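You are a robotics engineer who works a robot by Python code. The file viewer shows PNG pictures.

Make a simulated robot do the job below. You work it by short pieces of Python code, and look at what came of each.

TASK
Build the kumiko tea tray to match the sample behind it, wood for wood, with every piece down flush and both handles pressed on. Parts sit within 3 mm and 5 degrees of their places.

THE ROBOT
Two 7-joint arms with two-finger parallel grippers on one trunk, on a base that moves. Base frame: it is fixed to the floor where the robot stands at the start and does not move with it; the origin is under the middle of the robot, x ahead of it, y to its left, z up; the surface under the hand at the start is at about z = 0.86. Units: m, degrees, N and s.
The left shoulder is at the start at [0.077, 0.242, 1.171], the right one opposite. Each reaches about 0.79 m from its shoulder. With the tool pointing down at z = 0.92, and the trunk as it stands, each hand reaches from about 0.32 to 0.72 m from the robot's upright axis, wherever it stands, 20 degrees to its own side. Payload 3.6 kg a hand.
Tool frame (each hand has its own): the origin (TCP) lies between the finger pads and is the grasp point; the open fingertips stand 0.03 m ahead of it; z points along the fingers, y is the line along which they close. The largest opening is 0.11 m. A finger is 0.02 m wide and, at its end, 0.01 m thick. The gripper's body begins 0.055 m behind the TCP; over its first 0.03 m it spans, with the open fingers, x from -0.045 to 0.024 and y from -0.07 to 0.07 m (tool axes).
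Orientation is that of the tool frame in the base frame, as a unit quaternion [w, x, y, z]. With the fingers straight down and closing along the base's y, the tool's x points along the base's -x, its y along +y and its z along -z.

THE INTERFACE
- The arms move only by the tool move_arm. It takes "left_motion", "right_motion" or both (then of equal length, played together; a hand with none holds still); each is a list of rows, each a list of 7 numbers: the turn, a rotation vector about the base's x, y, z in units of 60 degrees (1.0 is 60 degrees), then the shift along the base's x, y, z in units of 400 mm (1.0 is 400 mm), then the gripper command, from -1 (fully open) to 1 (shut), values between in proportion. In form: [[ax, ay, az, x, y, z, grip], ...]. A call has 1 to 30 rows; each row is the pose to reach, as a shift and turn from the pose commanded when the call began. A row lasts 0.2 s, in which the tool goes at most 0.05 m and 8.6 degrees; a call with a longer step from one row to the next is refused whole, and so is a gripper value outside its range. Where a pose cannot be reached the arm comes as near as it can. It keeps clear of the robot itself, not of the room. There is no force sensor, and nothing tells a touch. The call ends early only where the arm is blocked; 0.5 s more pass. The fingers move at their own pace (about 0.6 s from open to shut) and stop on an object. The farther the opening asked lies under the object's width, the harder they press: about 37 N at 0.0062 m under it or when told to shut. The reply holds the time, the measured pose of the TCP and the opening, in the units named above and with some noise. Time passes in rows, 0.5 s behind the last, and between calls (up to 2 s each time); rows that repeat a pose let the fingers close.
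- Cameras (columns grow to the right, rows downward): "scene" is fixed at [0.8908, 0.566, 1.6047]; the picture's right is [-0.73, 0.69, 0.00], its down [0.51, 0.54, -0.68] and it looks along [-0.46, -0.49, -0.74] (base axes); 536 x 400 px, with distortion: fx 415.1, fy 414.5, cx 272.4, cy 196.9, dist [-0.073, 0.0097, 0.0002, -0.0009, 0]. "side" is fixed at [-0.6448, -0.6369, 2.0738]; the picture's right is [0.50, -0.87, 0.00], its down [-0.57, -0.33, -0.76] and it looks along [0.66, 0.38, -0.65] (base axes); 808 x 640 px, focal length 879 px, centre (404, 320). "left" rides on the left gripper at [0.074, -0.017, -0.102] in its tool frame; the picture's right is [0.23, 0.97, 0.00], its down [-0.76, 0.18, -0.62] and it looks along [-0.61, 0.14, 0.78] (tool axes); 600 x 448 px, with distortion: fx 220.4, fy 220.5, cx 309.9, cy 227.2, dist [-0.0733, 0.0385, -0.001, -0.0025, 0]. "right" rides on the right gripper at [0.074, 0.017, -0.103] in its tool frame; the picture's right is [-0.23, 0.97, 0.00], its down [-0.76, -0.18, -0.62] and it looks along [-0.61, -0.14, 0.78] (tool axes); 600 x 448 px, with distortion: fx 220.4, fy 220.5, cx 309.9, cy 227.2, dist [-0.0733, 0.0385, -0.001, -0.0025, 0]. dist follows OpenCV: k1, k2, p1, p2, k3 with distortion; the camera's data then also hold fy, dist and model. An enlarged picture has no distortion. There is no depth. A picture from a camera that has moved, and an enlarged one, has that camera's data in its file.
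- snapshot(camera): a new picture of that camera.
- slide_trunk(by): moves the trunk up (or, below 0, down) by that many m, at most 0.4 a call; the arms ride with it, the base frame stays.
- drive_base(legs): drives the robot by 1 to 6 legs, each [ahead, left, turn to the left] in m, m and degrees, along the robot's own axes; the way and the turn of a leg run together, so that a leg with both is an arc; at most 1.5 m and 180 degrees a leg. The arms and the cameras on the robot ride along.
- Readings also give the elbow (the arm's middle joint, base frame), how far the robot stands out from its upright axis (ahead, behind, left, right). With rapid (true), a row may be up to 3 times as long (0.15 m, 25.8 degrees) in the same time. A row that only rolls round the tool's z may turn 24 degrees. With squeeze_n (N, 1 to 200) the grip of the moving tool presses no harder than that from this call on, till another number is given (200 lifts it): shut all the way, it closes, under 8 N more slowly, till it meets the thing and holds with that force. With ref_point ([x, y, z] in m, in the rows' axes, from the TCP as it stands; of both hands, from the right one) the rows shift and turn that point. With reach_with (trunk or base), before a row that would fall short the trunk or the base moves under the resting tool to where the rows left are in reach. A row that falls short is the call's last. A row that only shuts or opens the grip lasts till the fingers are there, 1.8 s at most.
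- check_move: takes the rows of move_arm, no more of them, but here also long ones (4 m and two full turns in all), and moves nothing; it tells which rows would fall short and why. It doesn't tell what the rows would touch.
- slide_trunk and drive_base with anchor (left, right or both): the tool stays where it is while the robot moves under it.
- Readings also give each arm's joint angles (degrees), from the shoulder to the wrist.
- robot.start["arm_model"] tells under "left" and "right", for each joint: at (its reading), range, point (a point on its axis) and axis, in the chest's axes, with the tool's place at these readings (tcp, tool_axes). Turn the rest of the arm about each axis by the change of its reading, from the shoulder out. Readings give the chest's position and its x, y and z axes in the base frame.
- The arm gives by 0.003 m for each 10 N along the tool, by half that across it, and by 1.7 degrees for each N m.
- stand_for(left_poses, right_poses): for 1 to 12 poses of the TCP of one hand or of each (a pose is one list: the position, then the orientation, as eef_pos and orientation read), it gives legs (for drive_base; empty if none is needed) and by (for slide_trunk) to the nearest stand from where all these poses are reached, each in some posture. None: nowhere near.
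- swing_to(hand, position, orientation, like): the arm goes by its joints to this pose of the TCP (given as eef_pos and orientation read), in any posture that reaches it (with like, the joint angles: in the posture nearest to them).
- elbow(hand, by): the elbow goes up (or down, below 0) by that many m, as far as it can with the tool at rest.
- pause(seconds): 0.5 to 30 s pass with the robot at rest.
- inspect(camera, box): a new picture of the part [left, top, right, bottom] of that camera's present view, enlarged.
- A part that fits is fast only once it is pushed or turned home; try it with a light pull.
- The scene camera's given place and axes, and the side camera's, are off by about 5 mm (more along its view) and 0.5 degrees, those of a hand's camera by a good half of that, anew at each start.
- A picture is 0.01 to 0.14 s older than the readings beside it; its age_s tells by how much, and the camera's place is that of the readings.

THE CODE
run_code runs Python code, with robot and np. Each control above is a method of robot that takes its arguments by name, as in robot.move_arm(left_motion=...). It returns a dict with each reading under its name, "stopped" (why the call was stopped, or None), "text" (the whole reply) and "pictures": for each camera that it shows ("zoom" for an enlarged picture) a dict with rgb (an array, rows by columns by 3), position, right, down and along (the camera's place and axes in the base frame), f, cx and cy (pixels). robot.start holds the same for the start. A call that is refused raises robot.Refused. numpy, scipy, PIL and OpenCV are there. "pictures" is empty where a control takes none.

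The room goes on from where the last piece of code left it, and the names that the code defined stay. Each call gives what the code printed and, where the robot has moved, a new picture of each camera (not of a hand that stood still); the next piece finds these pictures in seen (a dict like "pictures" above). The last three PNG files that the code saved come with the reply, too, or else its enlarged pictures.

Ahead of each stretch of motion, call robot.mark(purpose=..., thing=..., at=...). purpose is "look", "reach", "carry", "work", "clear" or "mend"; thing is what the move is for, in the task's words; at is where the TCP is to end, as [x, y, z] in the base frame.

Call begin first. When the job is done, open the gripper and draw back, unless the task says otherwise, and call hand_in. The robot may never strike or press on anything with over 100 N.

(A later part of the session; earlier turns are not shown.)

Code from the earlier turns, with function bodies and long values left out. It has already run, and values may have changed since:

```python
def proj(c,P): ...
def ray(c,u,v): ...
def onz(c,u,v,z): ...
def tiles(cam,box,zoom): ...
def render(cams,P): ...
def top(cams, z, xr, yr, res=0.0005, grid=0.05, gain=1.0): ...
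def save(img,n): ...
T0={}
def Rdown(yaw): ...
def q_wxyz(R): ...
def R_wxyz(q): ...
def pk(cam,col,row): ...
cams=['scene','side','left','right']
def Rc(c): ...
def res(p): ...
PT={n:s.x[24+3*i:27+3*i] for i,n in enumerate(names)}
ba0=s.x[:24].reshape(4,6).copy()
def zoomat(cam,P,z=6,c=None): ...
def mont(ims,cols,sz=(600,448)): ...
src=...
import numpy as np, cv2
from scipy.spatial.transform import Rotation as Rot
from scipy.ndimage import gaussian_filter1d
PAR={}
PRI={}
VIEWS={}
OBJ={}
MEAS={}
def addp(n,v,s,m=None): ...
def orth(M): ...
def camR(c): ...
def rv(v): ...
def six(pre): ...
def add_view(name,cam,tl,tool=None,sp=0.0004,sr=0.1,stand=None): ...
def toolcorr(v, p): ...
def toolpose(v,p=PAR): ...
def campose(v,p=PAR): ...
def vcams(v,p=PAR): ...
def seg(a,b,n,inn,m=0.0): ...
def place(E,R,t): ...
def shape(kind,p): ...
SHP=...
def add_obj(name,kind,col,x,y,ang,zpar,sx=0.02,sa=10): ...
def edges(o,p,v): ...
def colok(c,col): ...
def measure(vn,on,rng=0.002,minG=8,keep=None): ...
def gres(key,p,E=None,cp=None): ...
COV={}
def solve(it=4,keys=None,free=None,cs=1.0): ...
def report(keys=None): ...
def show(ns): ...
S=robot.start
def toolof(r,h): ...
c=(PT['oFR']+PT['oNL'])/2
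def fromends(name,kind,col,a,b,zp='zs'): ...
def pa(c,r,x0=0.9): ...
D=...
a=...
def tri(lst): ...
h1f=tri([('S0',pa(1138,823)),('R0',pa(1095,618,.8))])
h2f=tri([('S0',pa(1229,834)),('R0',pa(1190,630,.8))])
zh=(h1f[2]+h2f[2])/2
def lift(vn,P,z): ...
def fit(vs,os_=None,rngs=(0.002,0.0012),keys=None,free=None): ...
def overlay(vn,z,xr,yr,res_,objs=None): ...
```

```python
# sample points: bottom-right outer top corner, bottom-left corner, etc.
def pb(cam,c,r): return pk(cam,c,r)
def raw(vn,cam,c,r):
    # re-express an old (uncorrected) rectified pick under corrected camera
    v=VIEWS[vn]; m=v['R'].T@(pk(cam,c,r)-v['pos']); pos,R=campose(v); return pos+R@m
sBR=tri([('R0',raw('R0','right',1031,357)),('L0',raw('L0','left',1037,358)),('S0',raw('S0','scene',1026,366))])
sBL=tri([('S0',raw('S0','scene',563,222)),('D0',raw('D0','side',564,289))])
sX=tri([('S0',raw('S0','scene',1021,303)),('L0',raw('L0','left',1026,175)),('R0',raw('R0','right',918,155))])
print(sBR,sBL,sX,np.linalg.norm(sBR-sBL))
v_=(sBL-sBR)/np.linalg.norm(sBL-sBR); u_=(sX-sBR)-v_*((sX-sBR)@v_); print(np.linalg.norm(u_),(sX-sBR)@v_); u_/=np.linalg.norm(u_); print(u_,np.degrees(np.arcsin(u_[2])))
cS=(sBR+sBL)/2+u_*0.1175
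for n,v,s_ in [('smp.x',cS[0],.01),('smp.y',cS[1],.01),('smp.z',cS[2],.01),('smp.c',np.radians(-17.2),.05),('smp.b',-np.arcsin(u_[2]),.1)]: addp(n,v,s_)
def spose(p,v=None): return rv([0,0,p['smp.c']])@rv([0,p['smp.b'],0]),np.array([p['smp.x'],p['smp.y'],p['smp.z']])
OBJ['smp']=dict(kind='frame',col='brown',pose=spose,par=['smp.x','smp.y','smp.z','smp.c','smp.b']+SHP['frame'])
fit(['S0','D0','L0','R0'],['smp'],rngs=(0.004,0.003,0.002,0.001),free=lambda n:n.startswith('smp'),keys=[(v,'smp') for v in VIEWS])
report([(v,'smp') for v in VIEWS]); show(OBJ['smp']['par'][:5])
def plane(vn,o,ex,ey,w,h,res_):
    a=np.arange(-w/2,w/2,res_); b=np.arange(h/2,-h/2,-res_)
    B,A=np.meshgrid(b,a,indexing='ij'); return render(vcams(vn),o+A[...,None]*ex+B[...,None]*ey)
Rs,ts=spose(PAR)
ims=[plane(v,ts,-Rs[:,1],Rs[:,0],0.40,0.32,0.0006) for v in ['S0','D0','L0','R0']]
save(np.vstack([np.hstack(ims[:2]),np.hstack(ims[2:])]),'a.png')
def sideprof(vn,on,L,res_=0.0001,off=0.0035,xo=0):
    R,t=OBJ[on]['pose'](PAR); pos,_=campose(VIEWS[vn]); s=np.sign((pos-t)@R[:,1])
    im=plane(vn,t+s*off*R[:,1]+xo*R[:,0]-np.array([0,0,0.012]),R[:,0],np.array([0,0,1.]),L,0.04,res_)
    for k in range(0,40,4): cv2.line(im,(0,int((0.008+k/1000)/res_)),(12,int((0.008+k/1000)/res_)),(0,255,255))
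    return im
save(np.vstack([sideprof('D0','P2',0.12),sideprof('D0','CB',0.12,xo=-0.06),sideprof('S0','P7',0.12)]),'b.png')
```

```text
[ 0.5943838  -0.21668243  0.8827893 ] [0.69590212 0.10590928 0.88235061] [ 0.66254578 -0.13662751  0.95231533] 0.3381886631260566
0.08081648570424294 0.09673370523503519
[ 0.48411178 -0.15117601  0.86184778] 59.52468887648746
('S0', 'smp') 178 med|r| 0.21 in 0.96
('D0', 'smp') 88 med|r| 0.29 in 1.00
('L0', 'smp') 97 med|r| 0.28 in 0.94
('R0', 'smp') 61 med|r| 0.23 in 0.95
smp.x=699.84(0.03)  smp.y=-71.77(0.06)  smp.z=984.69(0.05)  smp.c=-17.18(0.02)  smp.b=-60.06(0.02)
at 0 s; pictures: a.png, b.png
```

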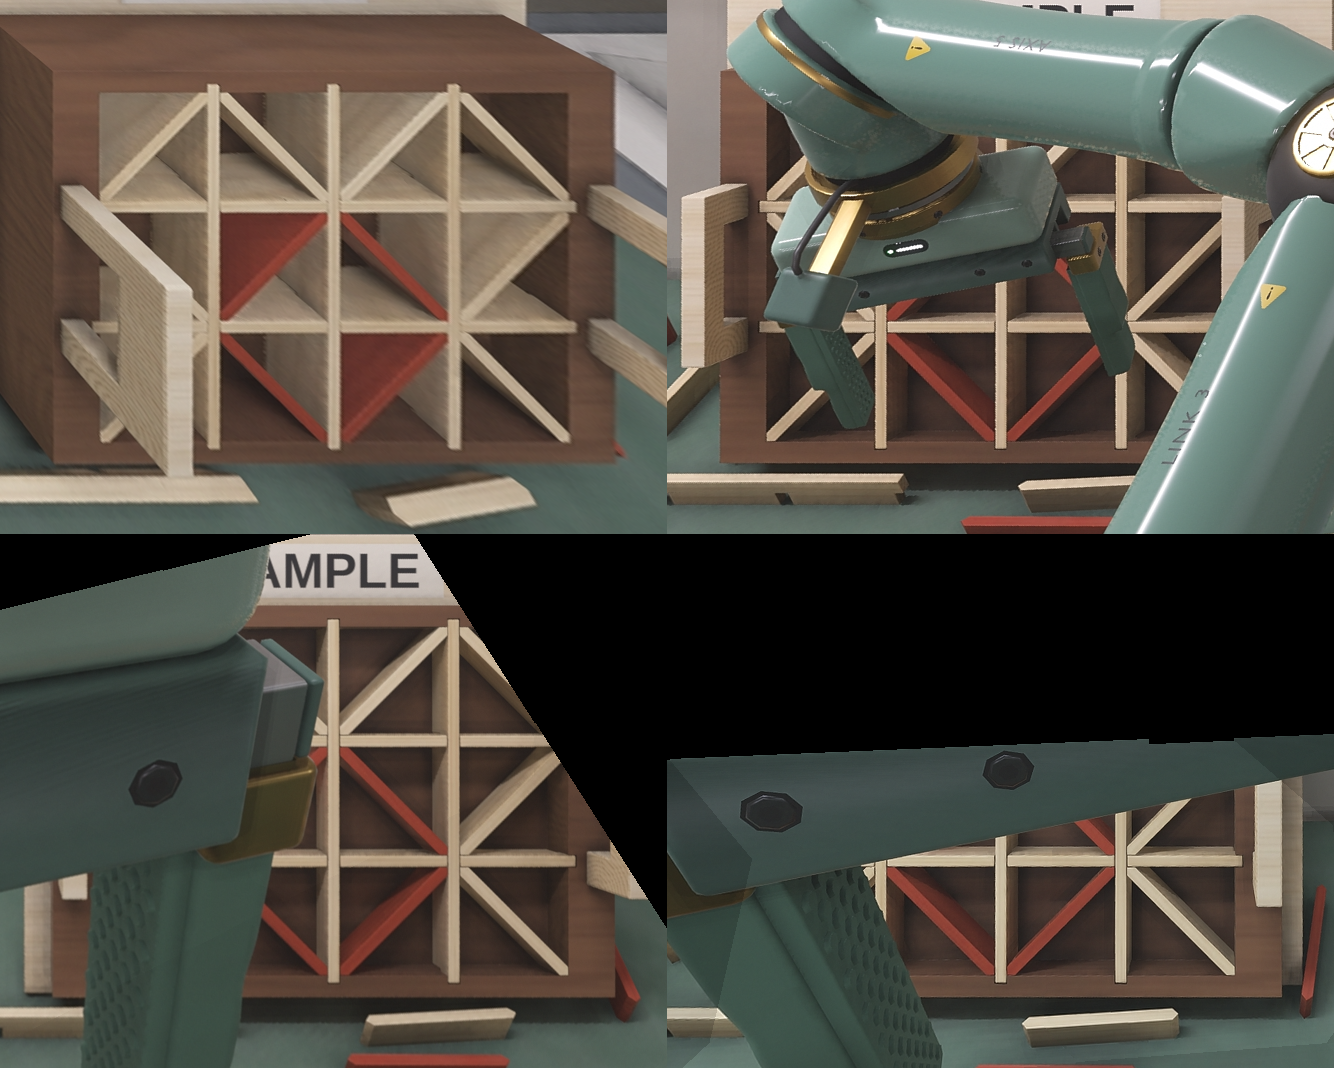

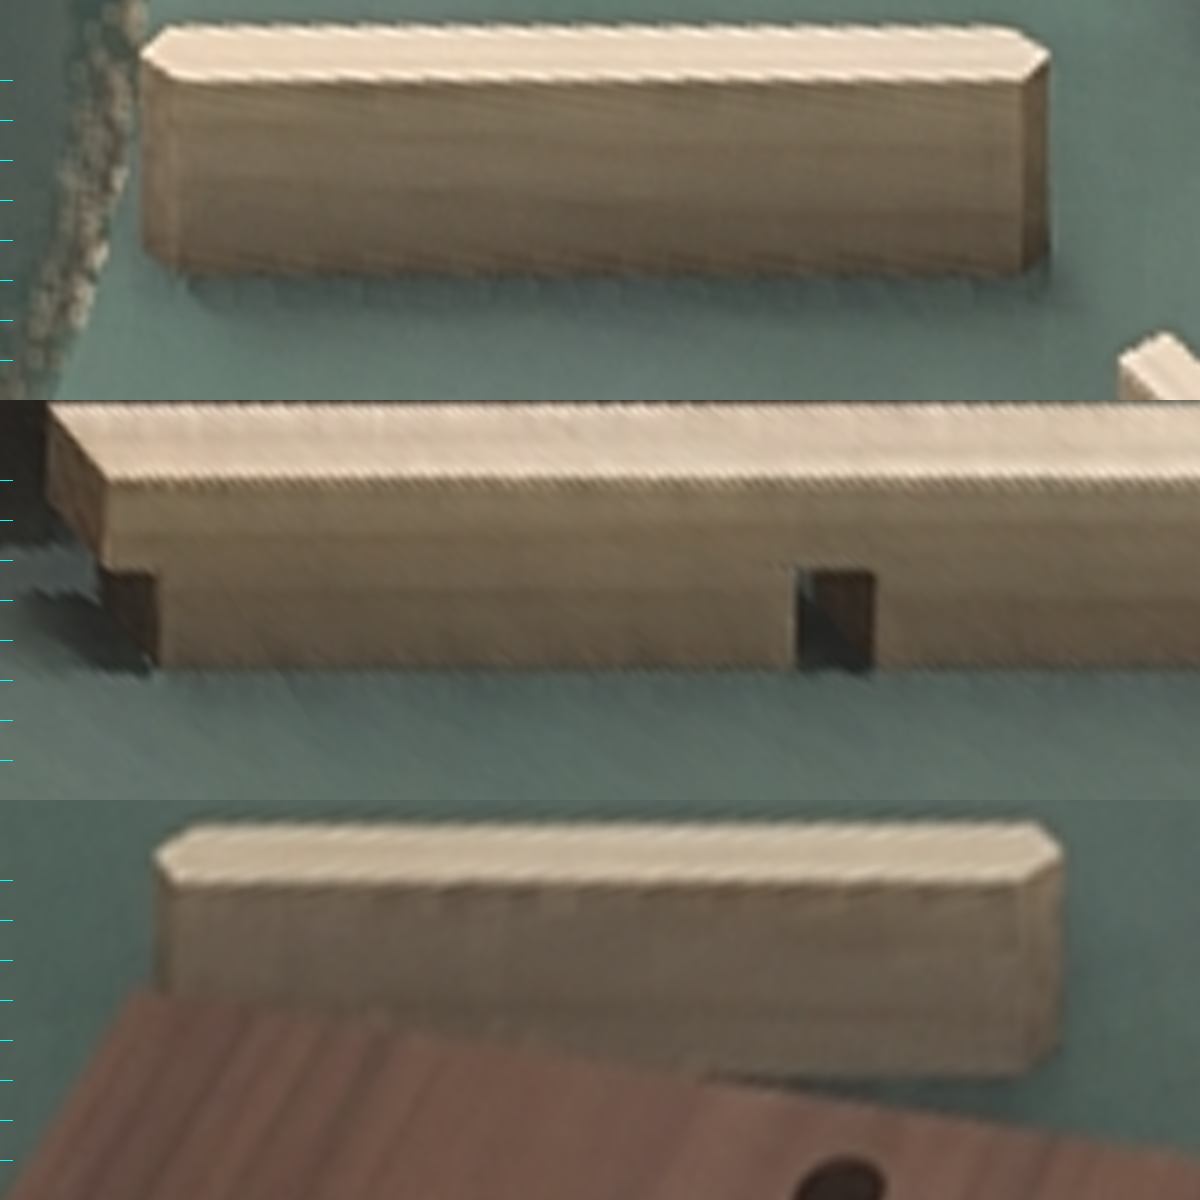

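```python
Rt,tt=OBJ['tray']['pose'](PAR)
def uv(P): return Rt.T@(np.asarray(P)-np.array([ts[0],ts[1],0]))
nose=ts-Rs[:,0]*PAR['oa']; print('nose',uv(nose))
for n in ['CB','P5','R2','R4','P1','P3','P4','CC']:
    R,t=OBJ[n]['pose'](PAR); print(n,np.round(uv(t)-[uv(nose)[0],0,0],4),round(np.degrees(PAR[n+'.c']-PAR['tray.c']),1))
add_view('Sg','scene',tiles('scene',[290,20,410,160],4)+tiles('scene',[140,0,240,120],4))
add_view('Dg','side',tiles('side',[230,90,340,220],6)+tiles('side',[430,190,540,330],6))
def toolplane(vn,hv,o,ex,ey,w=0.2,h=0.24,res_=0.0004):
    tp,tR=toolpose(VIEWS[hv]); o=np.array(o,float);ex=np.array(ex,float);ey=np.array(ey,float)
    im=plane(vn,tp+tR@o,tR@ex,tR@ey,w,h,res_).copy()
    for a in np.arange(-0.3,0.3,0.02):
        c=int(round((a-o@ex+w/2)/res_)); r=int(round((h/2-(a-o@ey))/res_))
        cv2.putText(im,'%d'%round(a*1000),(c-10,10),0,0.35,(255,255,0)); cv2.putText(im,'%d'%round(a*1000),(0,r+4),0,0.35,(255,255,0))
        for b in np.arange(-0.3,0.3,0.02):
            cv2.drawMarker(im,(c,int(round((h/2-(b-o@ey))/res_))),(255,255,0),0,4,1)
    return im
ims=[toolplane('Dg','R0',[0.024,0,-0.07],[0,-1,0],[0,0,-1]),toolplane('Sg','L0',[-0.03,0,-0.07],[0,1,0],[0,0,-1]),toolplane('Sg','L0',[0.0,0.06,-0.07],[1,0,0],[0,0,-1])]
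save(np.hstack(ims),'a.png')
a=[zoomat('side',[0.48,-0.136,1.17],7)['rgb'],zoomat('side',[0.44,0.252,1.25],7)['rgb'],zoomat('scene',[0.44,0.252,1.25],3)['rgb'],zoomat('scene',[0.48,-0.136,1.17],3)['rgb']]
save(mont(a,2,(700,540)),'b.png')
```

```text
nose [-5.86738552e-02  1.72261154e-06  8.82802922e-01]
CB [-0.0071  0.1666  0.878 ] 90.0
P5 [-0.0101 -0.0612  0.878 ] 93.6
R2 [-0.0392 -0.0414  0.878 ] 89.7
R4 [ 0.045  -0.1954  0.878 ] -14.6
P1 [0.0841 0.2374 0.878 ] -4.6
P3 [-0.0771  0.1305  0.878 ] 96.6
P4 [-0.0741  0.015   0.878 ] 81.4
CC [-0.0475 -0.2389  0.878 ] 100.7
at 0 s; pictures: a.png, b.png
```

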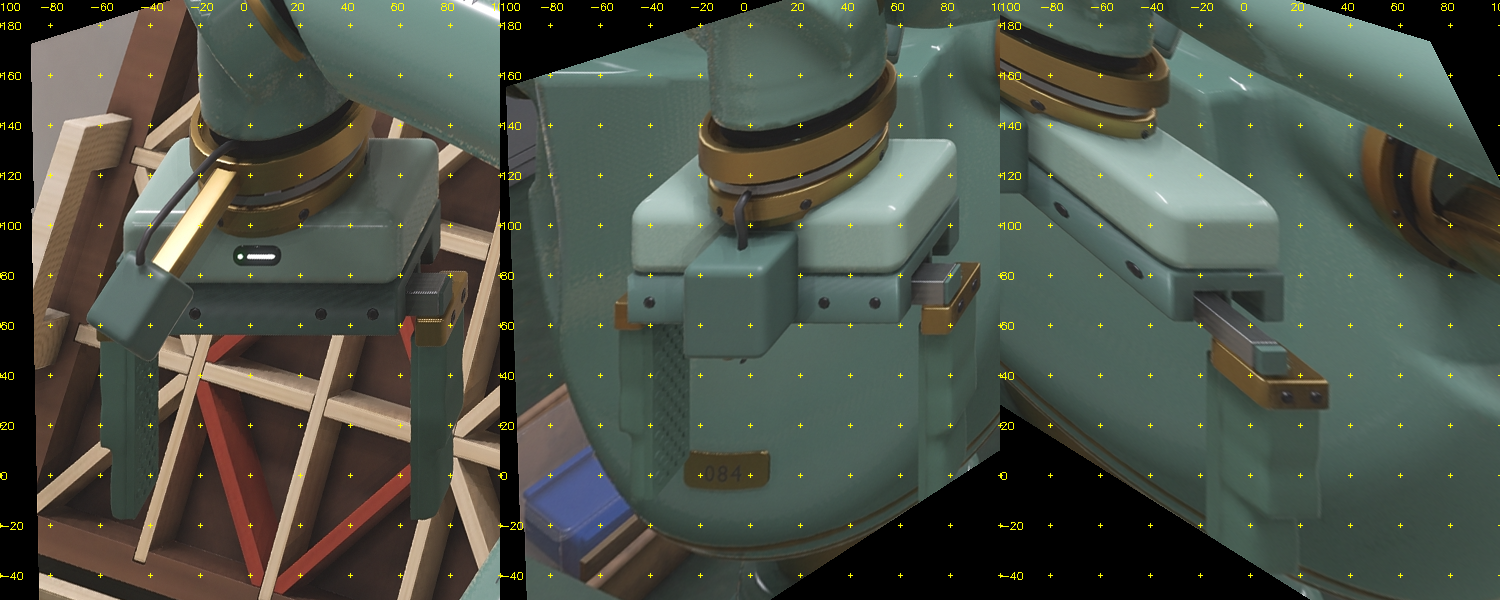

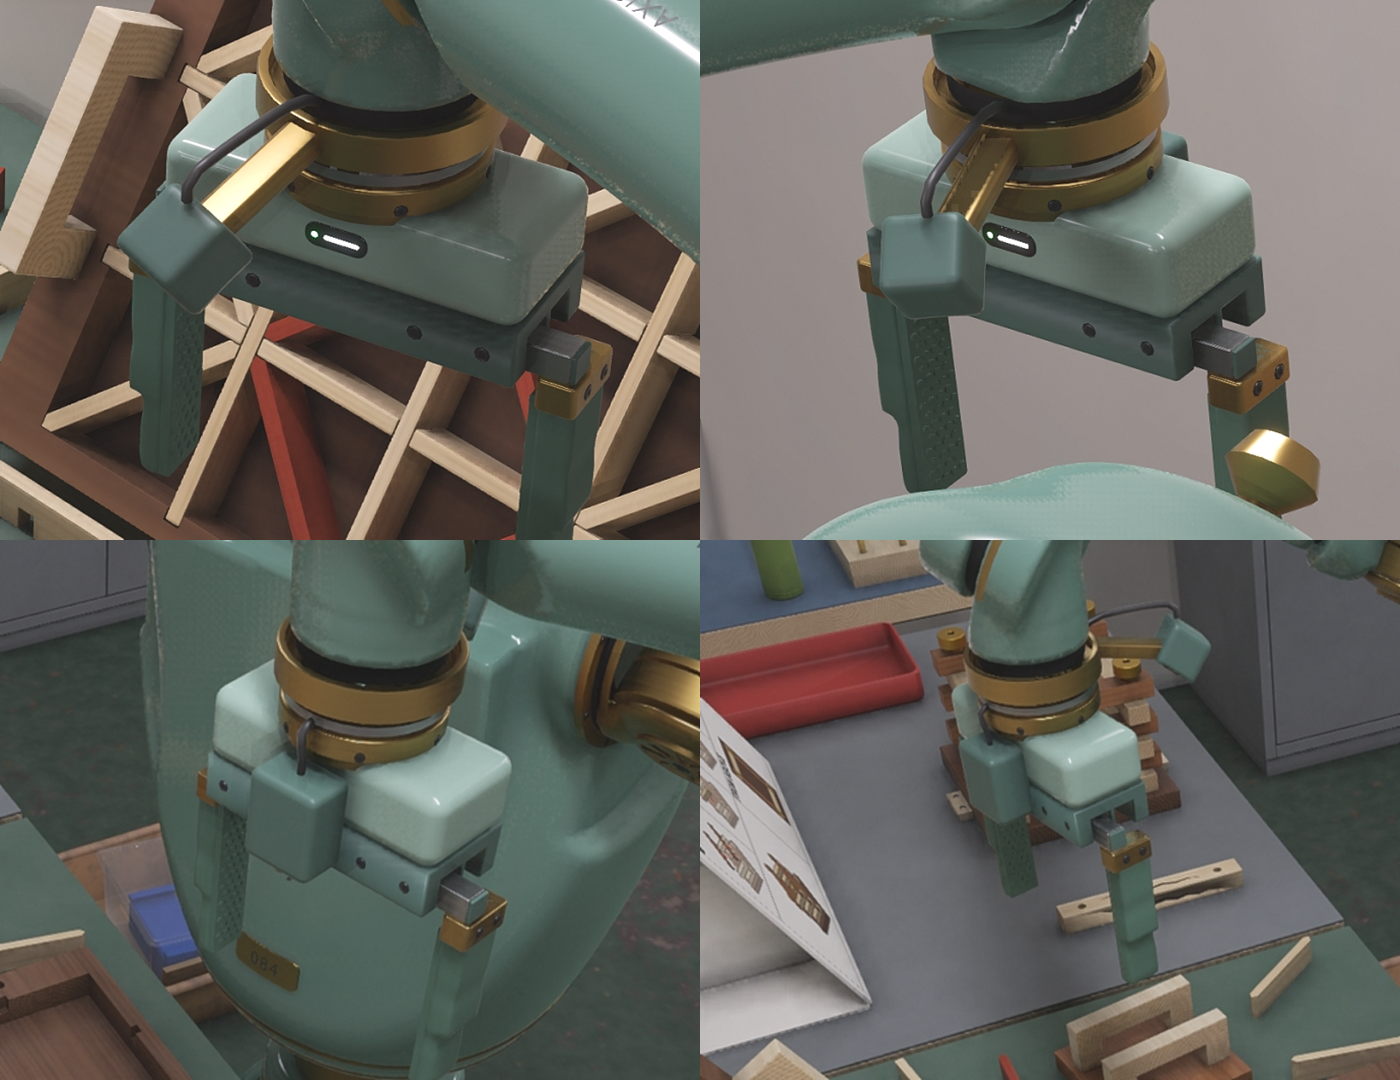

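```python
def gplane(vn,o,ex,ey,w,h,res_,step=0.02):
    im=plane(vn,o,ex,ey,w,h,res_).copy()
    for a in np.arange(-0.6,0.6,step):
        c=int(round((a+w/2)/res_)); r=int(round((h/2-a)/res_))
        cv2.putText(im,'%d'%round(a*1000),(c-10,10),0,0.33,(255,255,0)); cv2.putText(im,'%d'%round(a*1000),(0,r+4),0,0.33,(255,255,0))
        for b in np.arange(-0.6,0.6,step): cv2.drawMarker(im,(c,int(round((h/2-b)/res_))),(255,255,0),0,3,1)
    return im
ims=[gplane(v,ts-0.028*Rs[:,2],-Rs[:,1],Rs[:,0],0.48,0.40,0.0007) for v in ['S0','D0','L0','R0']]
save(np.vstack([np.hstack(ims[:2]),np.hstack(ims[2:])]),'a.png')
# side plane of sample at v=+0.165 (handle's outer face)
save(gplane('S0',ts+0.165*Rs[:,1],-Rt[:,0],np.array([0,0,1.]),0.4,0.36,0.0005),'b.png')
r=robot.inspect(camera='scene',box=[230,0,470,260]); a=r['pictures']['zoom']['rgb']
r=robot.inspect(camera='side',box=[100,260,520,640]); b=r['pictures']['zoom']['rgb']
save(mont([a,b],2,(700,540)),'c.png')
```

```text
at 0 s; pictures: a.png, b.png, c.png
```

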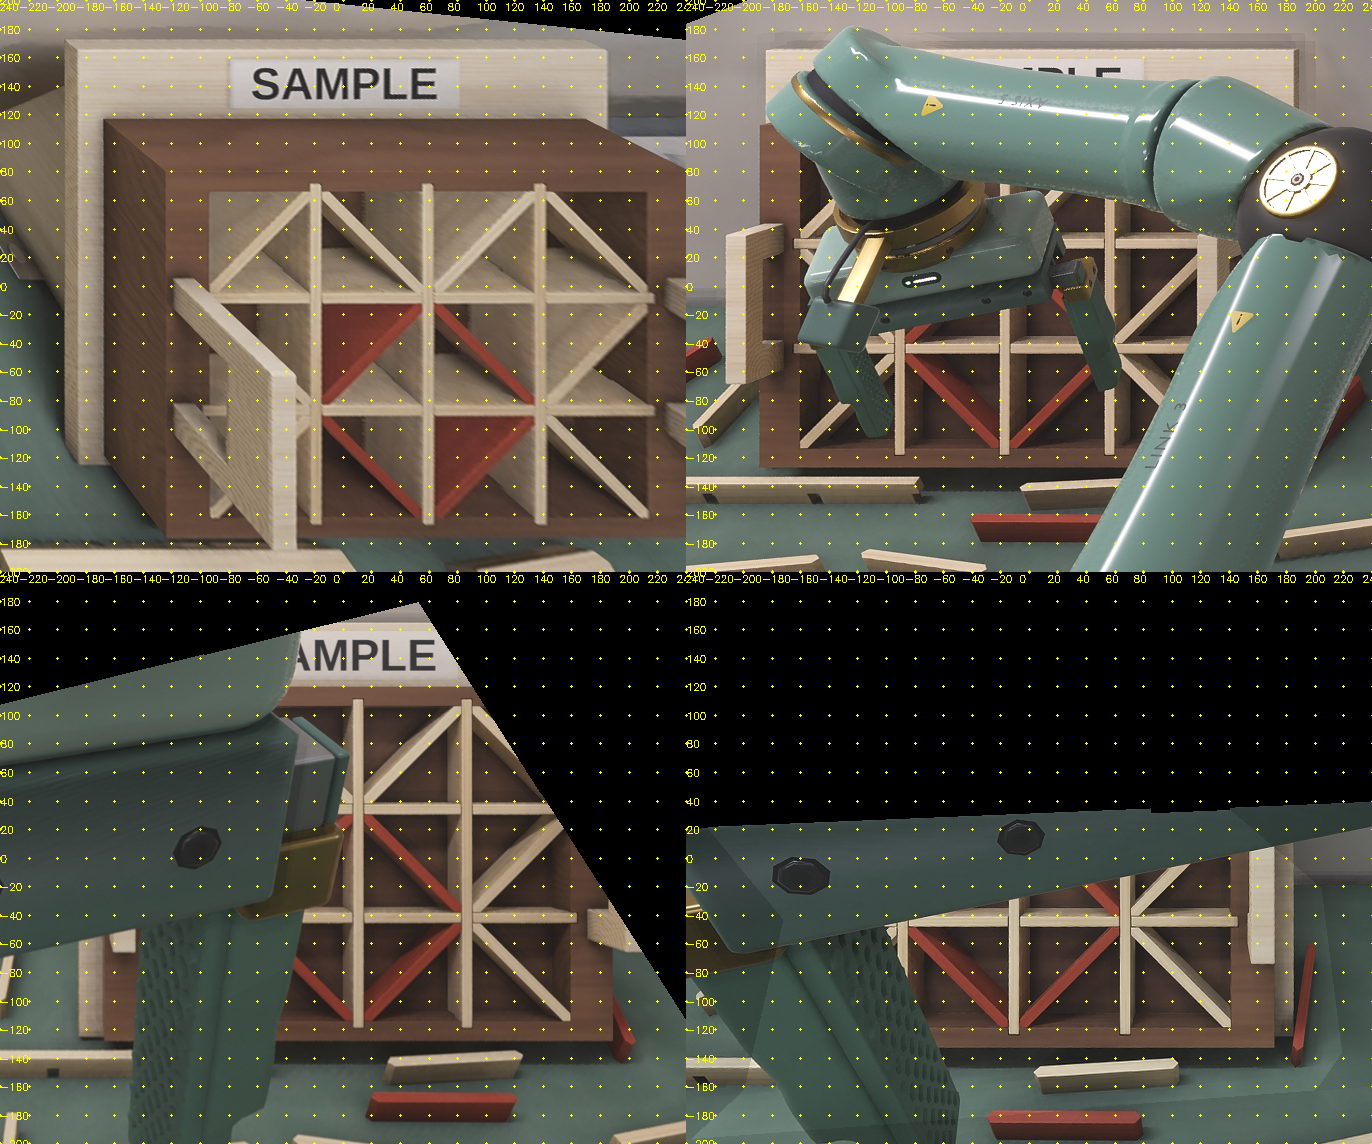

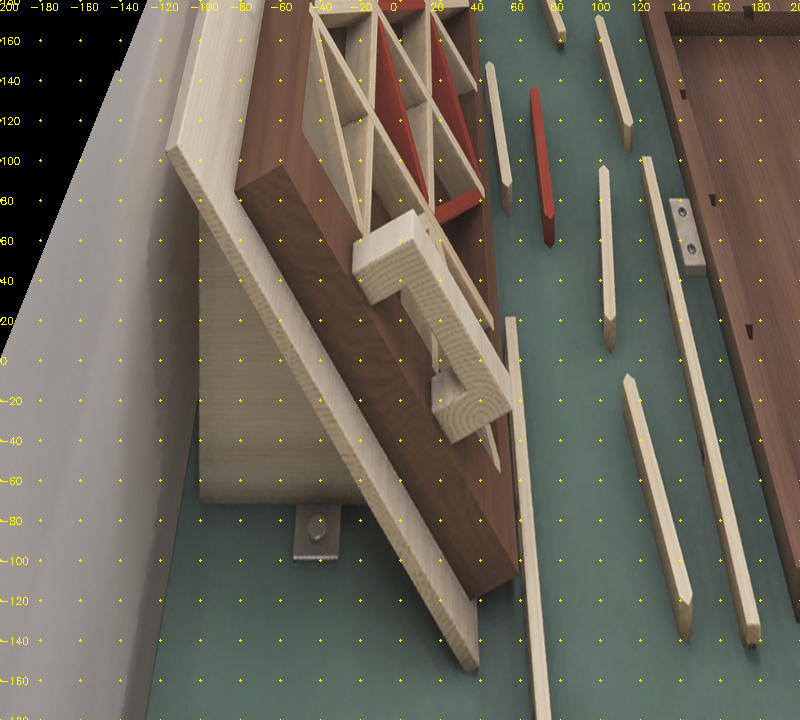

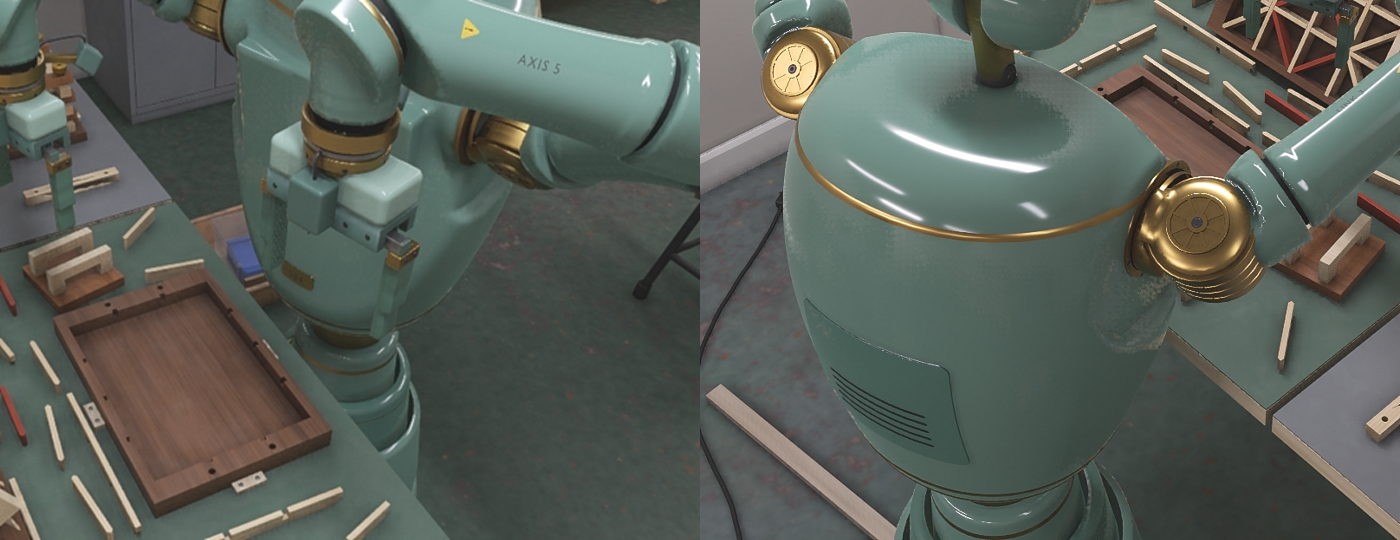

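```python
src2=r'''
AM=robot.start['arm_model']
def fk(h,q,chest):
    m=AM[h]; R=np.eye(3); t=np.zeros(3); pts=[]; axs=[]
    for i in range(7):
        a=np.array(m['axis'][i]); a=a/np.linalg.norm(a); p=np.array(m['point'][i])
        pts.append(R@p+t); axs.append(R@a)
        Ri=rv(a*np.radians(q[i]-m['at'][i])); t=t+R@(p-Ri@p); R=R@Ri
    cp,cR=chest
    return cp+cR@(R@np.array(m['tcp'])+t), cR@R@orth(np.array(m['tool_axes']).T), np.array(pts)@cR.T+cp, np.array(axs)@cR.T
def chestof(r): return (np.array(r['chest position'],float),orth(np.array(r['chest axes'],float).T))
def ik(h,P,R,chest,q0,it=60,marg=2):
    q=np.array(q0,float); rg=np.array(AM[h]['range']); lo=rg[:,0]+marg; hi=rg[:,1]-marg
    for _ in range(it):
        p,Rm,pts,axs=fk(h,q,chest); e=np.concatenate([P-p,0.3*cv2.Rodrigues(R@Rm.T)[0].ravel()])
        if np.linalg.norm(e)<1e-4: break
        J=np.vstack([np.cross(axs,p-pts).T,0.3*axs.T]); w=np.ones(7)
        for _2 in range(3):
            Jw=J*w; dq=np.degrees(Jw.T@np.linalg.solve(Jw@Jw.T+1e-4*np.eye(6),e))
            bad=((q<=lo+1e-6)&(dq<0))|((q>=hi-1e-6)&(dq>0))
            if not bad.any(): break
            w[bad]=0
        dq*=min(1,12/max(1e-9,np.abs(dq).max())); q=np.clip(q+dq,lo,hi)
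    return q,np.linalg.norm(e)
def rows_for(p0,R0,poses,grip):
    out=[]
    for i,(P,R) in enumerate(poses):
        w=Rot.from_matrix(R@R0.T).as_rotvec()
        out.append([*(np.degrees(w)/60),*((np.asarray(P)-p0)/0.4),float(grip if np.isscalar(grip) else grip[i])])
    return [[float(x) for x in r] for r in out]
def RD(yaw,pitch=0,roll=0):
    # pitch>0: hand leans back toward its camera side (about tool y); roll about the strip's axis
    return rv([0,0,np.radians(yaw)])@rv([np.radians(roll),0,0])@rv([0,-np.radians(pitch),0])@np.diag([-1.,1,-1])
'''
open('kin.py','w').write(src2); exec(src2)
ch0=chestof(S)
for h in('left','right'):
    p,R,pts,axs=fk(h,S[h+'_joint angles'],ch0); print(p,S[h+'_eef_pos'],pts[3],S[h+'_elbow']); print(np.round(pts,3))
def chk(h,P,R,r=None):
    r=r or S; p0,R0=toolof(r,h)
    try: o=robot.check_move(**{h+'_motion':rows_for(p0,R0,[(P,R)],-1)})
    except robot.Refused as e: return 'REF '+str(e)
    return o['text']
for n,h,dy in [('L1','left',0),('L2','left',0),('CA','left',0),('CB','left',-180),('R1','left',0),('P1','left',0),('P2','left',0),('P7','right',0),('P8','right',0),('R4','right',0),('P5','right',-90),('CC','right',0),('CC','right',-180)]:
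    R,t=OBJ[n]['pose'](PAR); print(n,h,chk(h,t+[0,0,0.017],RD(np.degrees(PAR[n+'.c'])+dy)))
```

```text
[0.44138115 0.25251835 1.19432332] [0.4421, 0.2521, 1.1931] [0.25065838 0.45979065 1.3164513 ] [0.2475, 0.4601, 1.314]
[[0.078 0.174 1.172]
 [0.078 0.242 1.172]
 [0.123 0.313 1.213]
 [0.251 0.46  1.316]
 [0.324 0.405 1.348]
 [0.441 0.253 1.384]
 [0.441 0.253 1.329]]
[ 0.48179384 -0.1367902   1.1166301 ] [0.4815, -0.1362, 1.1151] [ 0.32879979 -0.38218583  1.29596079] [0.3295, -0.3811, 1.2953]
[[ 0.078 -0.173  1.172]
 [ 0.078 -0.242  1.172]
 [ 0.148 -0.291  1.209]
 [ 0.329 -0.382  1.296]
 [ 0.394 -0.312  1.307]
 [ 0.482 -0.137  1.307]
 [ 0.482 -0.137  1.252]]
L1 left every row is in reach
L2 left every row is in reach
CA left every row is in reach
CB left left hand would fall short: row 1 (row 1: the arm is stretched; short by 0.035 m and 9.0 degrees; the last pose is in reach with the trunk moved by -0.2 m; with reach_with the robot looks for a place from which the rows are in reach)
R1 left left hand would fall short: row 1 (row 1: the arm is stretched; short by 0.174 m and 16.0 degrees; no clear posture reaches the last pose from here; it does with the base 0.2 m ahead and 0.0 to the left; with reach_with the robot looks for a place from which the rows are in reach)
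P1 left left hand would fall short: row 1 (row 1: the arm is stretched; short by 0.156 m and 8.0 degrees; no clear posture reaches the last pose from here; it does with the base 0.2 m ahead and 0.0 to the left; with reach_with the robot looks for a place from which the rows are in reach)
P2 left left hand would fall short: row 1 (row 1: the arm is stretched; short by 0.051 m and 6.0 degrees; the last pose is in reach with the trunk moved by -0.1 m; with reach_with the robot looks for a place from which the rows are in reach)
P7 right right hand would fall short: row 1 (row 1: joint 4 at its end (1 is at the shoulder); short by 0.045 m and 4.0 degrees; the last pose is in reach with the trunk moved by 0.05 m; with reach_with the robot looks for a place from which the rows are in reach)
P8 right right hand would fall short: row 1 (row 1: joint 4 at its end (1 is at the shoulder); short by 0.124 m and 7.0 degrees; the last pose is in reach with the trunk moved by 0.1 m; with reach_with the robot looks for a place from which the rows are in reach)
R4 right every row is in reach
P5 right every row is in reach
CC right right hand would fall short: row 1 (row 1: joint 7 at its end (1 is at the shoulder); short by 0.192 m and 61.0 degrees; another posture of the arm reaches the last pose; with reach_with the robot looks for a place from which the rows are in reach)
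CC right every row is in reach
at 0 s; pictures: scene, side
```

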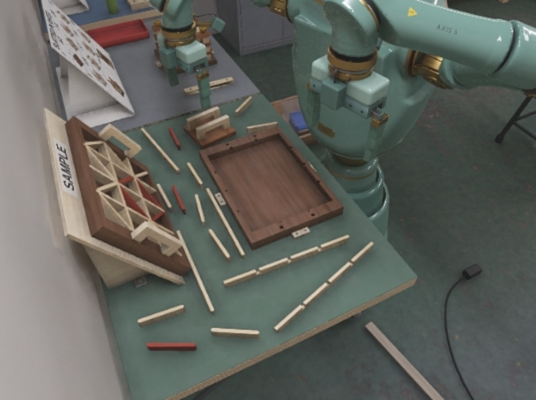

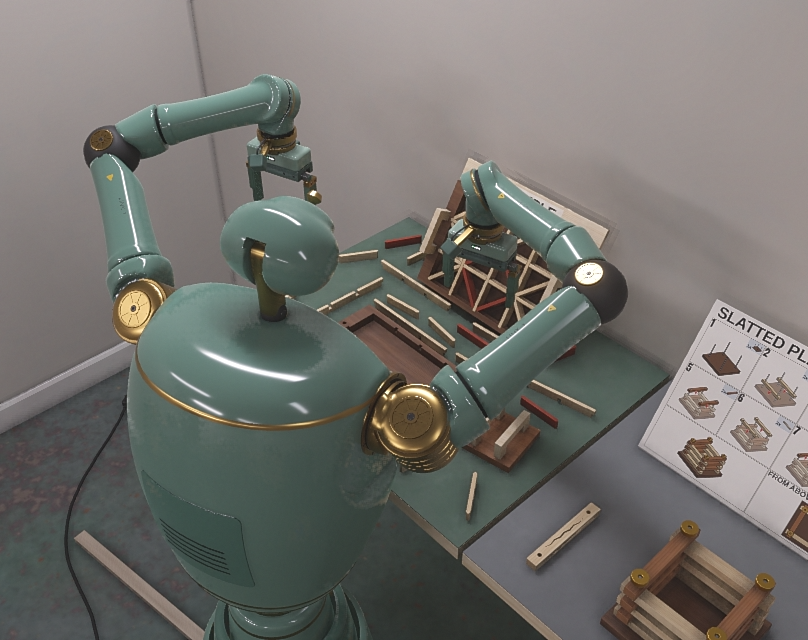

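```python
cs=robot.snapshot(camera='scene')['pictures']['scene']; cd=robot.snapshot(camera='side')['pictures']['side']
print('strip end scene',onz(cs,370,325,0.01),onz(cs,438,398,0.01)); print('strip side',onz(cd,78,535,0.01),onz(cd,200,632,0.01))
print('plug',onz(cs,472,272,0.01),'cable',onz(cs,447,310,0.0),onz(cs,455,370,0.0),onz(cd,68,540,0),onz(cd,90,635,0))
print('crate',onz(cs,275,103,0.15),onz(cs,305,140,0.15),onz(cs,275,103,0.3),onz(cs,305,140,0.3))
a=robot.inspect(camera='scene',box=[280,60,460,260])['pictures']['zoom']
def drawrings(c,rings):
    im=cv2.resize(c['rgb'],None,fx=2,fy=2,interpolation=cv2.INTER_CUBIC)
    for (x,z,r,col) in rings:
        an=np.linspace(0,2*np.pi,60); P=np.stack([x+r*np.cos(an),r*np.sin(an),z+0*an],1)
        cv2.polylines(im,[(proj(c,P)*2).astype(np.int32)],True,col,1)
    return im
rings=[(0,0.86,0.12,(255,0,0)),(0,0.76,0.10,(255,255,0)),(0,0.6,0.10,(0,255,0)),(0,0.4,0.10,(0,255,255)),(0,0.2,0.28,(255,0,255)),(0.02,1.0,0.15,(255,255,255))]
save(drawrings(cs,rings),'a.png'); save(drawrings(cd,rings)[500:,:1100],'b.png')
```

```text
strip end scene [0.08481105 0.29457592 0.01      ] [0.13285211 0.65204455 0.01      ]
strip side [0.17115177 0.88874654 0.01      ] [0.11296574 0.40088987 0.01      ]
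plug [-0.45621283  0.46190645  0.01      ] cable [-2.12190556e-01  4.81399651e-01 -2.22044605e-16] [-0.00982433  0.64191003  0.        ] [0.14899726 0.90796303 0.        ] [-0.03023838  0.64345828  0.        ]
crate [-0.56548534 -0.95575124  0.15      ] [-0.44437269 -0.59093949  0.15      ] [-0.41532187 -0.79883732  0.3       ] [-0.30669764 -0.47164278  0.3       ]
at 0 s; pictures: a.png, b.png
```

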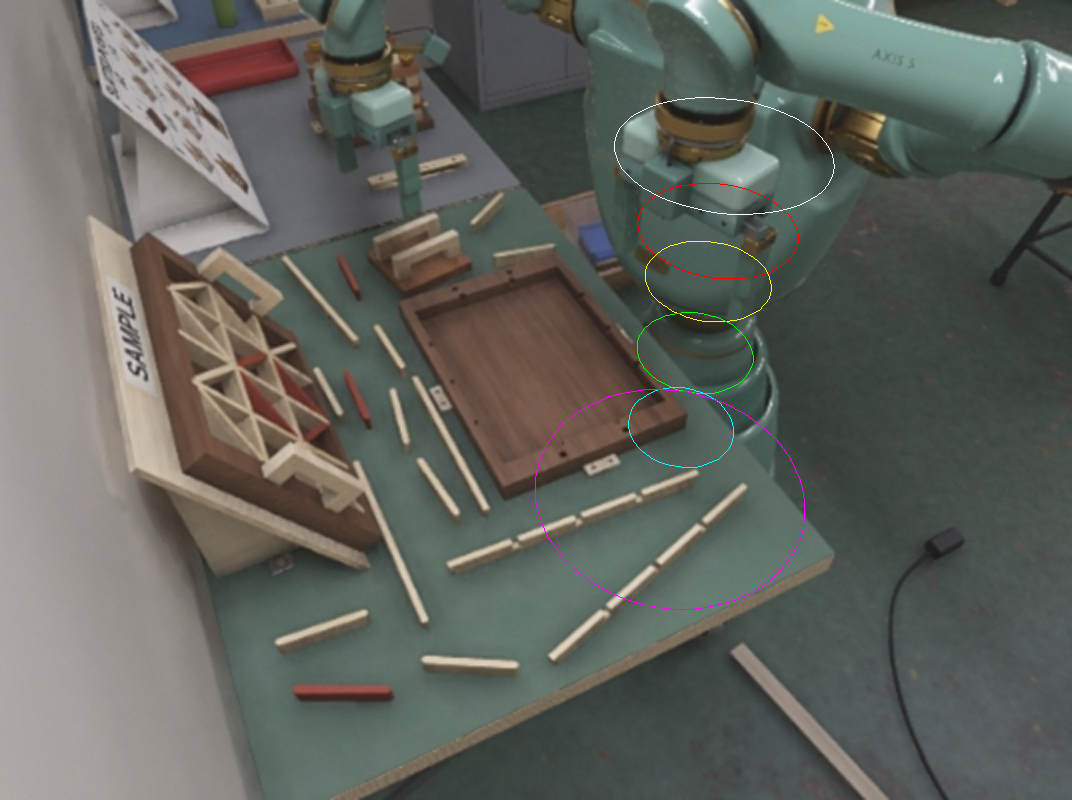

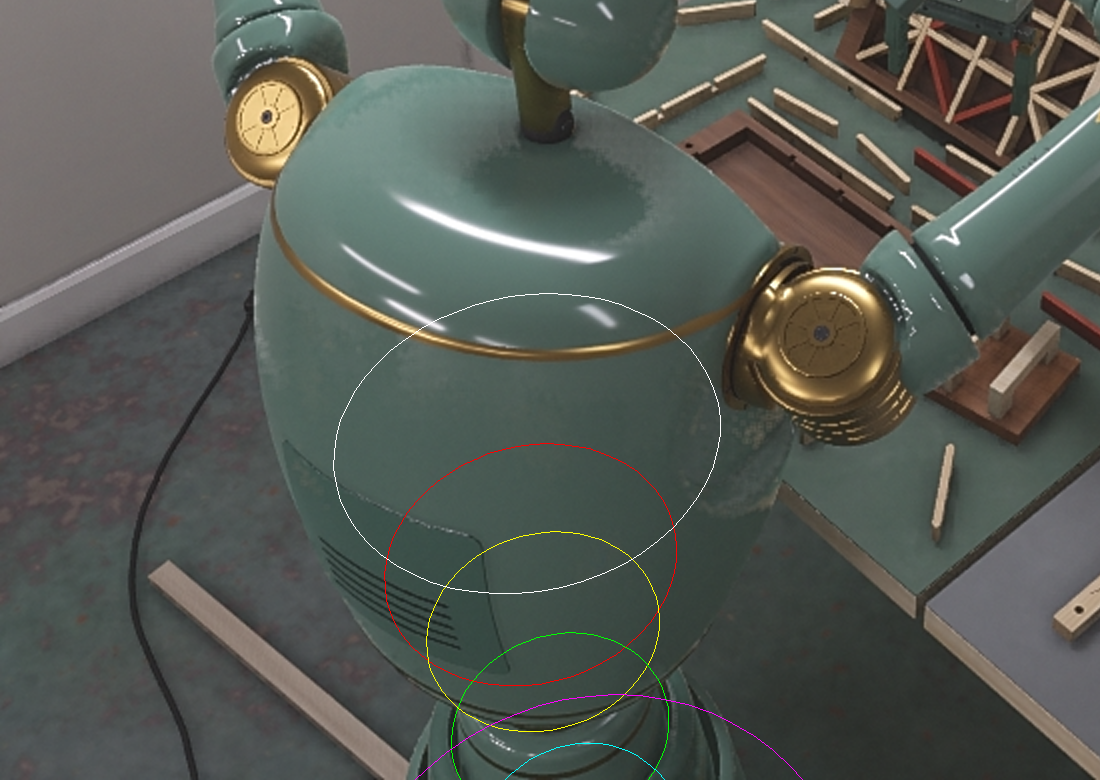

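```python
src3=r'''
def trayP(u,v,z=None):
    R,t=OBJ['tray']['pose'](PAR); P=t+R@np.array([u,v,0.]); 
    if z is not None: P[2]=z
    return P
def trayA(): return np.degrees(PAR['tray.c'])
def cell(r,c):
    g=PAR['pitch']; return (1-r)*g,(1.5-c)*g,(-45 if (r+c)%2==0 else 45)
def near180(a,ref): return a+180*round((ref-a)/180)
def tipTCP(tip,e): return np.asarray(tip)-0.03*RD(*e)[:,2]
HS=0.0195
def envboxes(skip=()):
    B={}; Rt,tt=OBJ['tray']['pose'](PAR); Rs,ts=spose(PAR); zt=PAR['zs']-HS
    def box(n,R,t,c,h): B[n]=(R,t+R@np.array(c,float),np.array(h,float))
    box('table',Rt,np.array([tt[0],tt[1],zt]),[0.13,-0.3,-0.01],[0.3,0.75,0.01])
    box('wall',Rt,tt,[0.5,0,0],[0.08,2,1])
    a,b,A,Bb=PAR['ia'],PAR['ib'],PAR['oa'],PAR['ob']
    box('floor',Rt,tt,[0,0,-0.024],[A,Bb,0.004])
    for s in(1,-1):
        box('rimu%d'%s,Rt,tt,[s*(a+A)/2,0,-0.014],[(A-a)/2,Bb,0.014]); box('rimv%d'%s,Rt,tt,[0,s*(b+Bb)/2,-0.014],[A,(Bb-b)/2,0.014])
        box('smph%d'%s,Rs,ts,[0,s*0.158,0.016],[0.05,0.007,0.016])
    box('smp',Rs,ts,[0,0,-0.014],[A,Bb,0.014]); box('board',Rs,ts,[0.021,0,-0.032],[0.145,0.186,0.004])
    box('cleat',Rt,tt,[A+0.007,0,-0.024],[0.007,0.02,0.004])
    box('hstand',rv([0,0,np.radians(-6.5)]),np.array([0.3745,-0.2458,zt]),[0,0,0.01],[0.06,0.055,0.01])
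    box('torso',np.eye(3),np.zeros(3),[0,0,1.0],[0.15,0.12,0.25])
    for n,o in OBJ.items():
        if n in skip or o['kind'] in('tray','frame') or o.get('held') or o.get('old'): continue
        R,t=o['pose'](PAR); L={'diag':0.0457,'long':0.145,'cross':0.109,'handle':0.05}[o['kind']]
        if o['kind']=='handle': box(n,R,t,[0,0,-0.016],[L,0.007,0.016])
        else: box(n,R,t,[0,0,-HS/2],[L,0.0035,HS/2])
    return B
def boxpts(lo,hi,d=0.004):
    ax=[np.linspace(a,b,max(2,int(np.ceil((b-a)/d))+1)) for a,b in zip(lo,hi)]
    G=np.stack(np.meshgrid(*ax,indexing='ij'),-1); m=np.zeros(G.shape[:3],bool)
    m[[0,-1]]=1; m[:,[0,-1]]=1; m[:,:,[0,-1]]=1; return G[m]
def grippts(h,w):
    s=1 if h=='right' else -1; P={}
    f=[]
    for e in(1,-1):
        f.append(boxpts([-.01,w/2,0.002],[.01,w/2+.010,.03],.003)*[1,e,1]); f.append(boxpts([-.011,w/2,-.055],[.011,w/2+.015,.002])*[1,e,1])
    P['finger']=np.vstack(f); yb=max(0.059,w/2+0.016)
    P['body']=np.vstack([boxpts([-.024,-yb,-.1],[.024,yb,-.055]),boxpts([-.045,-.018,-.097],[-.024,.018,-.055])])
    P['cam']=boxpts([.06,s*.017-.022,-.135],[.105,s*.017+.022,-.088],.006)
    an=np.linspace(0,2*np.pi,40); P['wrist']=np.vstack([np.stack([r*np.cos(an),r*np.sin(an),z+0*an],1) for z,r in[(-.1,.04),(-.115,.04),(-.13,.043),(-.15,.045),(-.17,.052),(-.19,.056),(-.21,.052),(-.23,.04)]])
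    return P
def clearance(h,poses,ws,skip=(),held=None,lim=0.012):
    B=envboxes(skip); out={}
    for i,((P,R),w) in enumerate(zip(poses,ws)):
        G=grippts(h,w)
        if held is not None: G['held']=held
        for gn,pts in G.items():
            W=pts@R.T+P; cen=W.mean(0); rad=np.linalg.norm(W-cen,axis=1).max()
            for n,(Rb,cb,hb) in B.items():
                if np.linalg.norm(np.maximum(np.abs((cen-cb)@Rb)-hb,0))>rad+lim: continue
                q=np.abs((W-cb)@Rb)-hb; d=(np.linalg.norm(np.maximum(q,0),axis=1)+np.minimum(q.max(1),0)).min()
                if d<lim and d<out.get((gn,n),(9,))[0]: out[(gn,n)]=(d,i)
    return '; '.join('%s-%s %.1f@%d'%(k[0],k[1],v[0]*1000,v[1]) for k,v in sorted(out.items(),key=lambda kv:kv[1][0])) or 'clear'
'''
open('plan.py','w').write(src3); exec(src3)
def chkseq(h,seq,theta=0,r=None):
    r=r or S; p0,R0=toolof(r,h); Rz=rv([0,0,-np.radians(theta)]); poses=[]; 
    prev=(p0,np.array([0.,0,0]))
    for P,e in seq:
        e=np.array(e,float); e2=e-[theta,0,0]; P2=Rz@P
        n=int(np.ceil(max(np.abs(e2-prev[1]).max()/45,np.linalg.norm(P2-prev[0])/0.2,0.5)))
        for k in range(1,n+1): poses.append((prev[0]+(P2-prev[0])*k/n,RD(*(prev[1]+(e2-prev[1])*k/n))))
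        prev=(P2,e2)
    try: o=robot.check_move(**{h+'_motion':rows_for(p0,R0,poses,-1)})
    except robot.Refused as e: return 'REF '+str(e)
    return o['text'].split('; with reach_with')[0][:230]+' /%d'%len(poses)
def gpose(n,yawref,pitch=0,roll=0,off=0,depth=0.014):
    R,t=OBJ[n]['pose'](PAR); yaw=near180(np.degrees(PAR[n+'.c']),yawref); e=(yaw,pitch,roll)
    mid=t+rv([0,0,np.radians(yaw)])@np.array([off,0,0])-[0,0,depth/2]
    return tipTCP(mid+RD(*e)[:,2]*depth/2,e),e
def ppose(u,v,ang,yawref,pitch=0,off=0,depth=0.014):
    yaw=near180(trayA()+ang,yawref); e=(yaw,pitch,0)
    mid=trayP(u,v)+rv([0,0,np.radians(yaw)])@np.array([off,0,0])-[0,0,depth/2]
    return tipTCP(mid+RD(*e)[:,2]*depth/2,e),e
up=np.array([0,0,0.05])
def test(h,g,p,th):
    return chkseq(h,[(g[0]+up,g[1]),g,(g[0]+up,g[1]),(p[0]+up,p[1]),p],th)
for th in(0,-12):
    print('theta',th)
    print('L2',test('left',gpose('L2',0),ppose(0.036,0,90,-107),th))
    print('L1',test('left',gpose('L1',0),ppose(-0.036,0,90,-107),th))
    print('CA',test('left',gpose('CA',-107),ppose(0,0.072,0,-17),th))
    print('CC',test('right',gpose('CC',-97),ppose(0,-0.072,0,-17),th))
    print('CB',test('left',gpose('CB',-107,off=-0.06),ppose(0,0,0,-17,off=-0.06),th))
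    print('P3',test('left',gpose('P3',-100),ppose(*cell(2,0),-62),th))
    print('P6',test('right',gpose('P6',-100),ppose(*cell(2,0),-62),th))
    print('H1l',test('left',gpose('H1',0),ppose(0,0.158,0,-17),th))
    print('H1r',test('right',gpose('H1',0),ppose(0,0.158,0,-17),th))
for th in(-25,-32):
    print('theta',th)
    print('R1',test('left',gpose('R1',-43,20),ppose(*cell(1,2),28,20),th))
    print('P1',test('left',gpose('P1',-20,20),ppose(*cell(0,2),-62,20),th))
    print('P2',test('left',gpose('P2',-47),ppose(*cell(0,3),28),th))
    print('P7',test('right',gpose('P7',-27),ppose(*cell(1,3),-62),th))
    print('P8',test('right',gpose('P8',18),ppose(*cell(2,3),28),th))
    print('P8',test('right',gpose('P8',-162),ppose(*cell(2,3),-152),th))
```

```text
theta 0
L2 every row is in reach /7
L1 every row is in reach /8
CA every row is in reach /8
CC every row is in reach /8
CB left hand would fall short: row 3, 4, 5 (row 3: the arm is stretched; short by 0.037 m and 11.0 degrees; another posture of the arm reaches the last pose /8
P3 every row is in reach /8
P6 every row is in reach /8
H1l left hand would fall short: row 2, 3, 4, 5, 6 (row 2: the arm would meet the other arm; short by 0.008 m and 0.0 degrees; another posture of the arm reaches the last pose /8
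H1r right hand would fall short: row 5 (row 5: the arm would meet the other arm; short by 0.027 m and 1.0 degrees; another posture of the arm reaches the last pose /6
theta -12
L2 every row is in reach /7
L1 every row is in reach /8
CA every row is in reach /8
CC every row is in reach /7
CB every row is in reach /8
P3 every row is in reach /7
P6 right hand would fall short: row 7, 8 (row 7: joint 2 at its end (1 is at the shoulder); short by 0.025 m and 3.0 degrees; no clear posture reaches the last pose from here; it does with the base 0.071 m ahead and 0.071 to the left /8
H1l left hand would fall short: row 3, 4, 5, 6 (row 3: the arm would meet the other arm; short by 0.091 m and 1.0 degrees; another posture of the arm reaches the last pose /8
H1r right hand would fall short: row 5, 6 (row 5: the arm would meet the other arm; short by 0.106 m and 3.0 degrees; no clear posture reaches the last pose from here; it does with the base 0.071 m ahead and 0.071 to the left; it does /6
theta -25
R1 left hand would fall short: row 9 (row 9: joint 3, 7 at its end (1 is at the shoulder); short by 0.047 m and 0.0 degrees; another posture of the arm reaches the last pose /9
P1 every row is in reach /7
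P2 every row is in reach /8
P7 right hand would fall short: row 2, 3, 4 (row 2: the arm would meet the robot's body; short by 0.014 m and 0.0 degrees; another posture of the arm reaches the last pose /6
P8 every row is in reach /7
P8 every row is in reach /9
theta -32
R1 left hand would fall short: row 8, 9 (row 8: joint 3, 4, 7 at its end (1 is at the shoulder); short by 0.052 m and 8.0 degrees; another posture of the arm reaches the last pose /9
P1 every row is in reach /8
P2 every row is in reach /9
P7 right hand would fall short: row 2, 3, 4 (row 2: the arm would meet the robot's body; short by 0.017 m and 0.0 degrees; another posture of the arm reaches the last pose /6
P8 every row is in reach /7
P8 every row is in reach /8
at 0 s; pictures: scene, side
```

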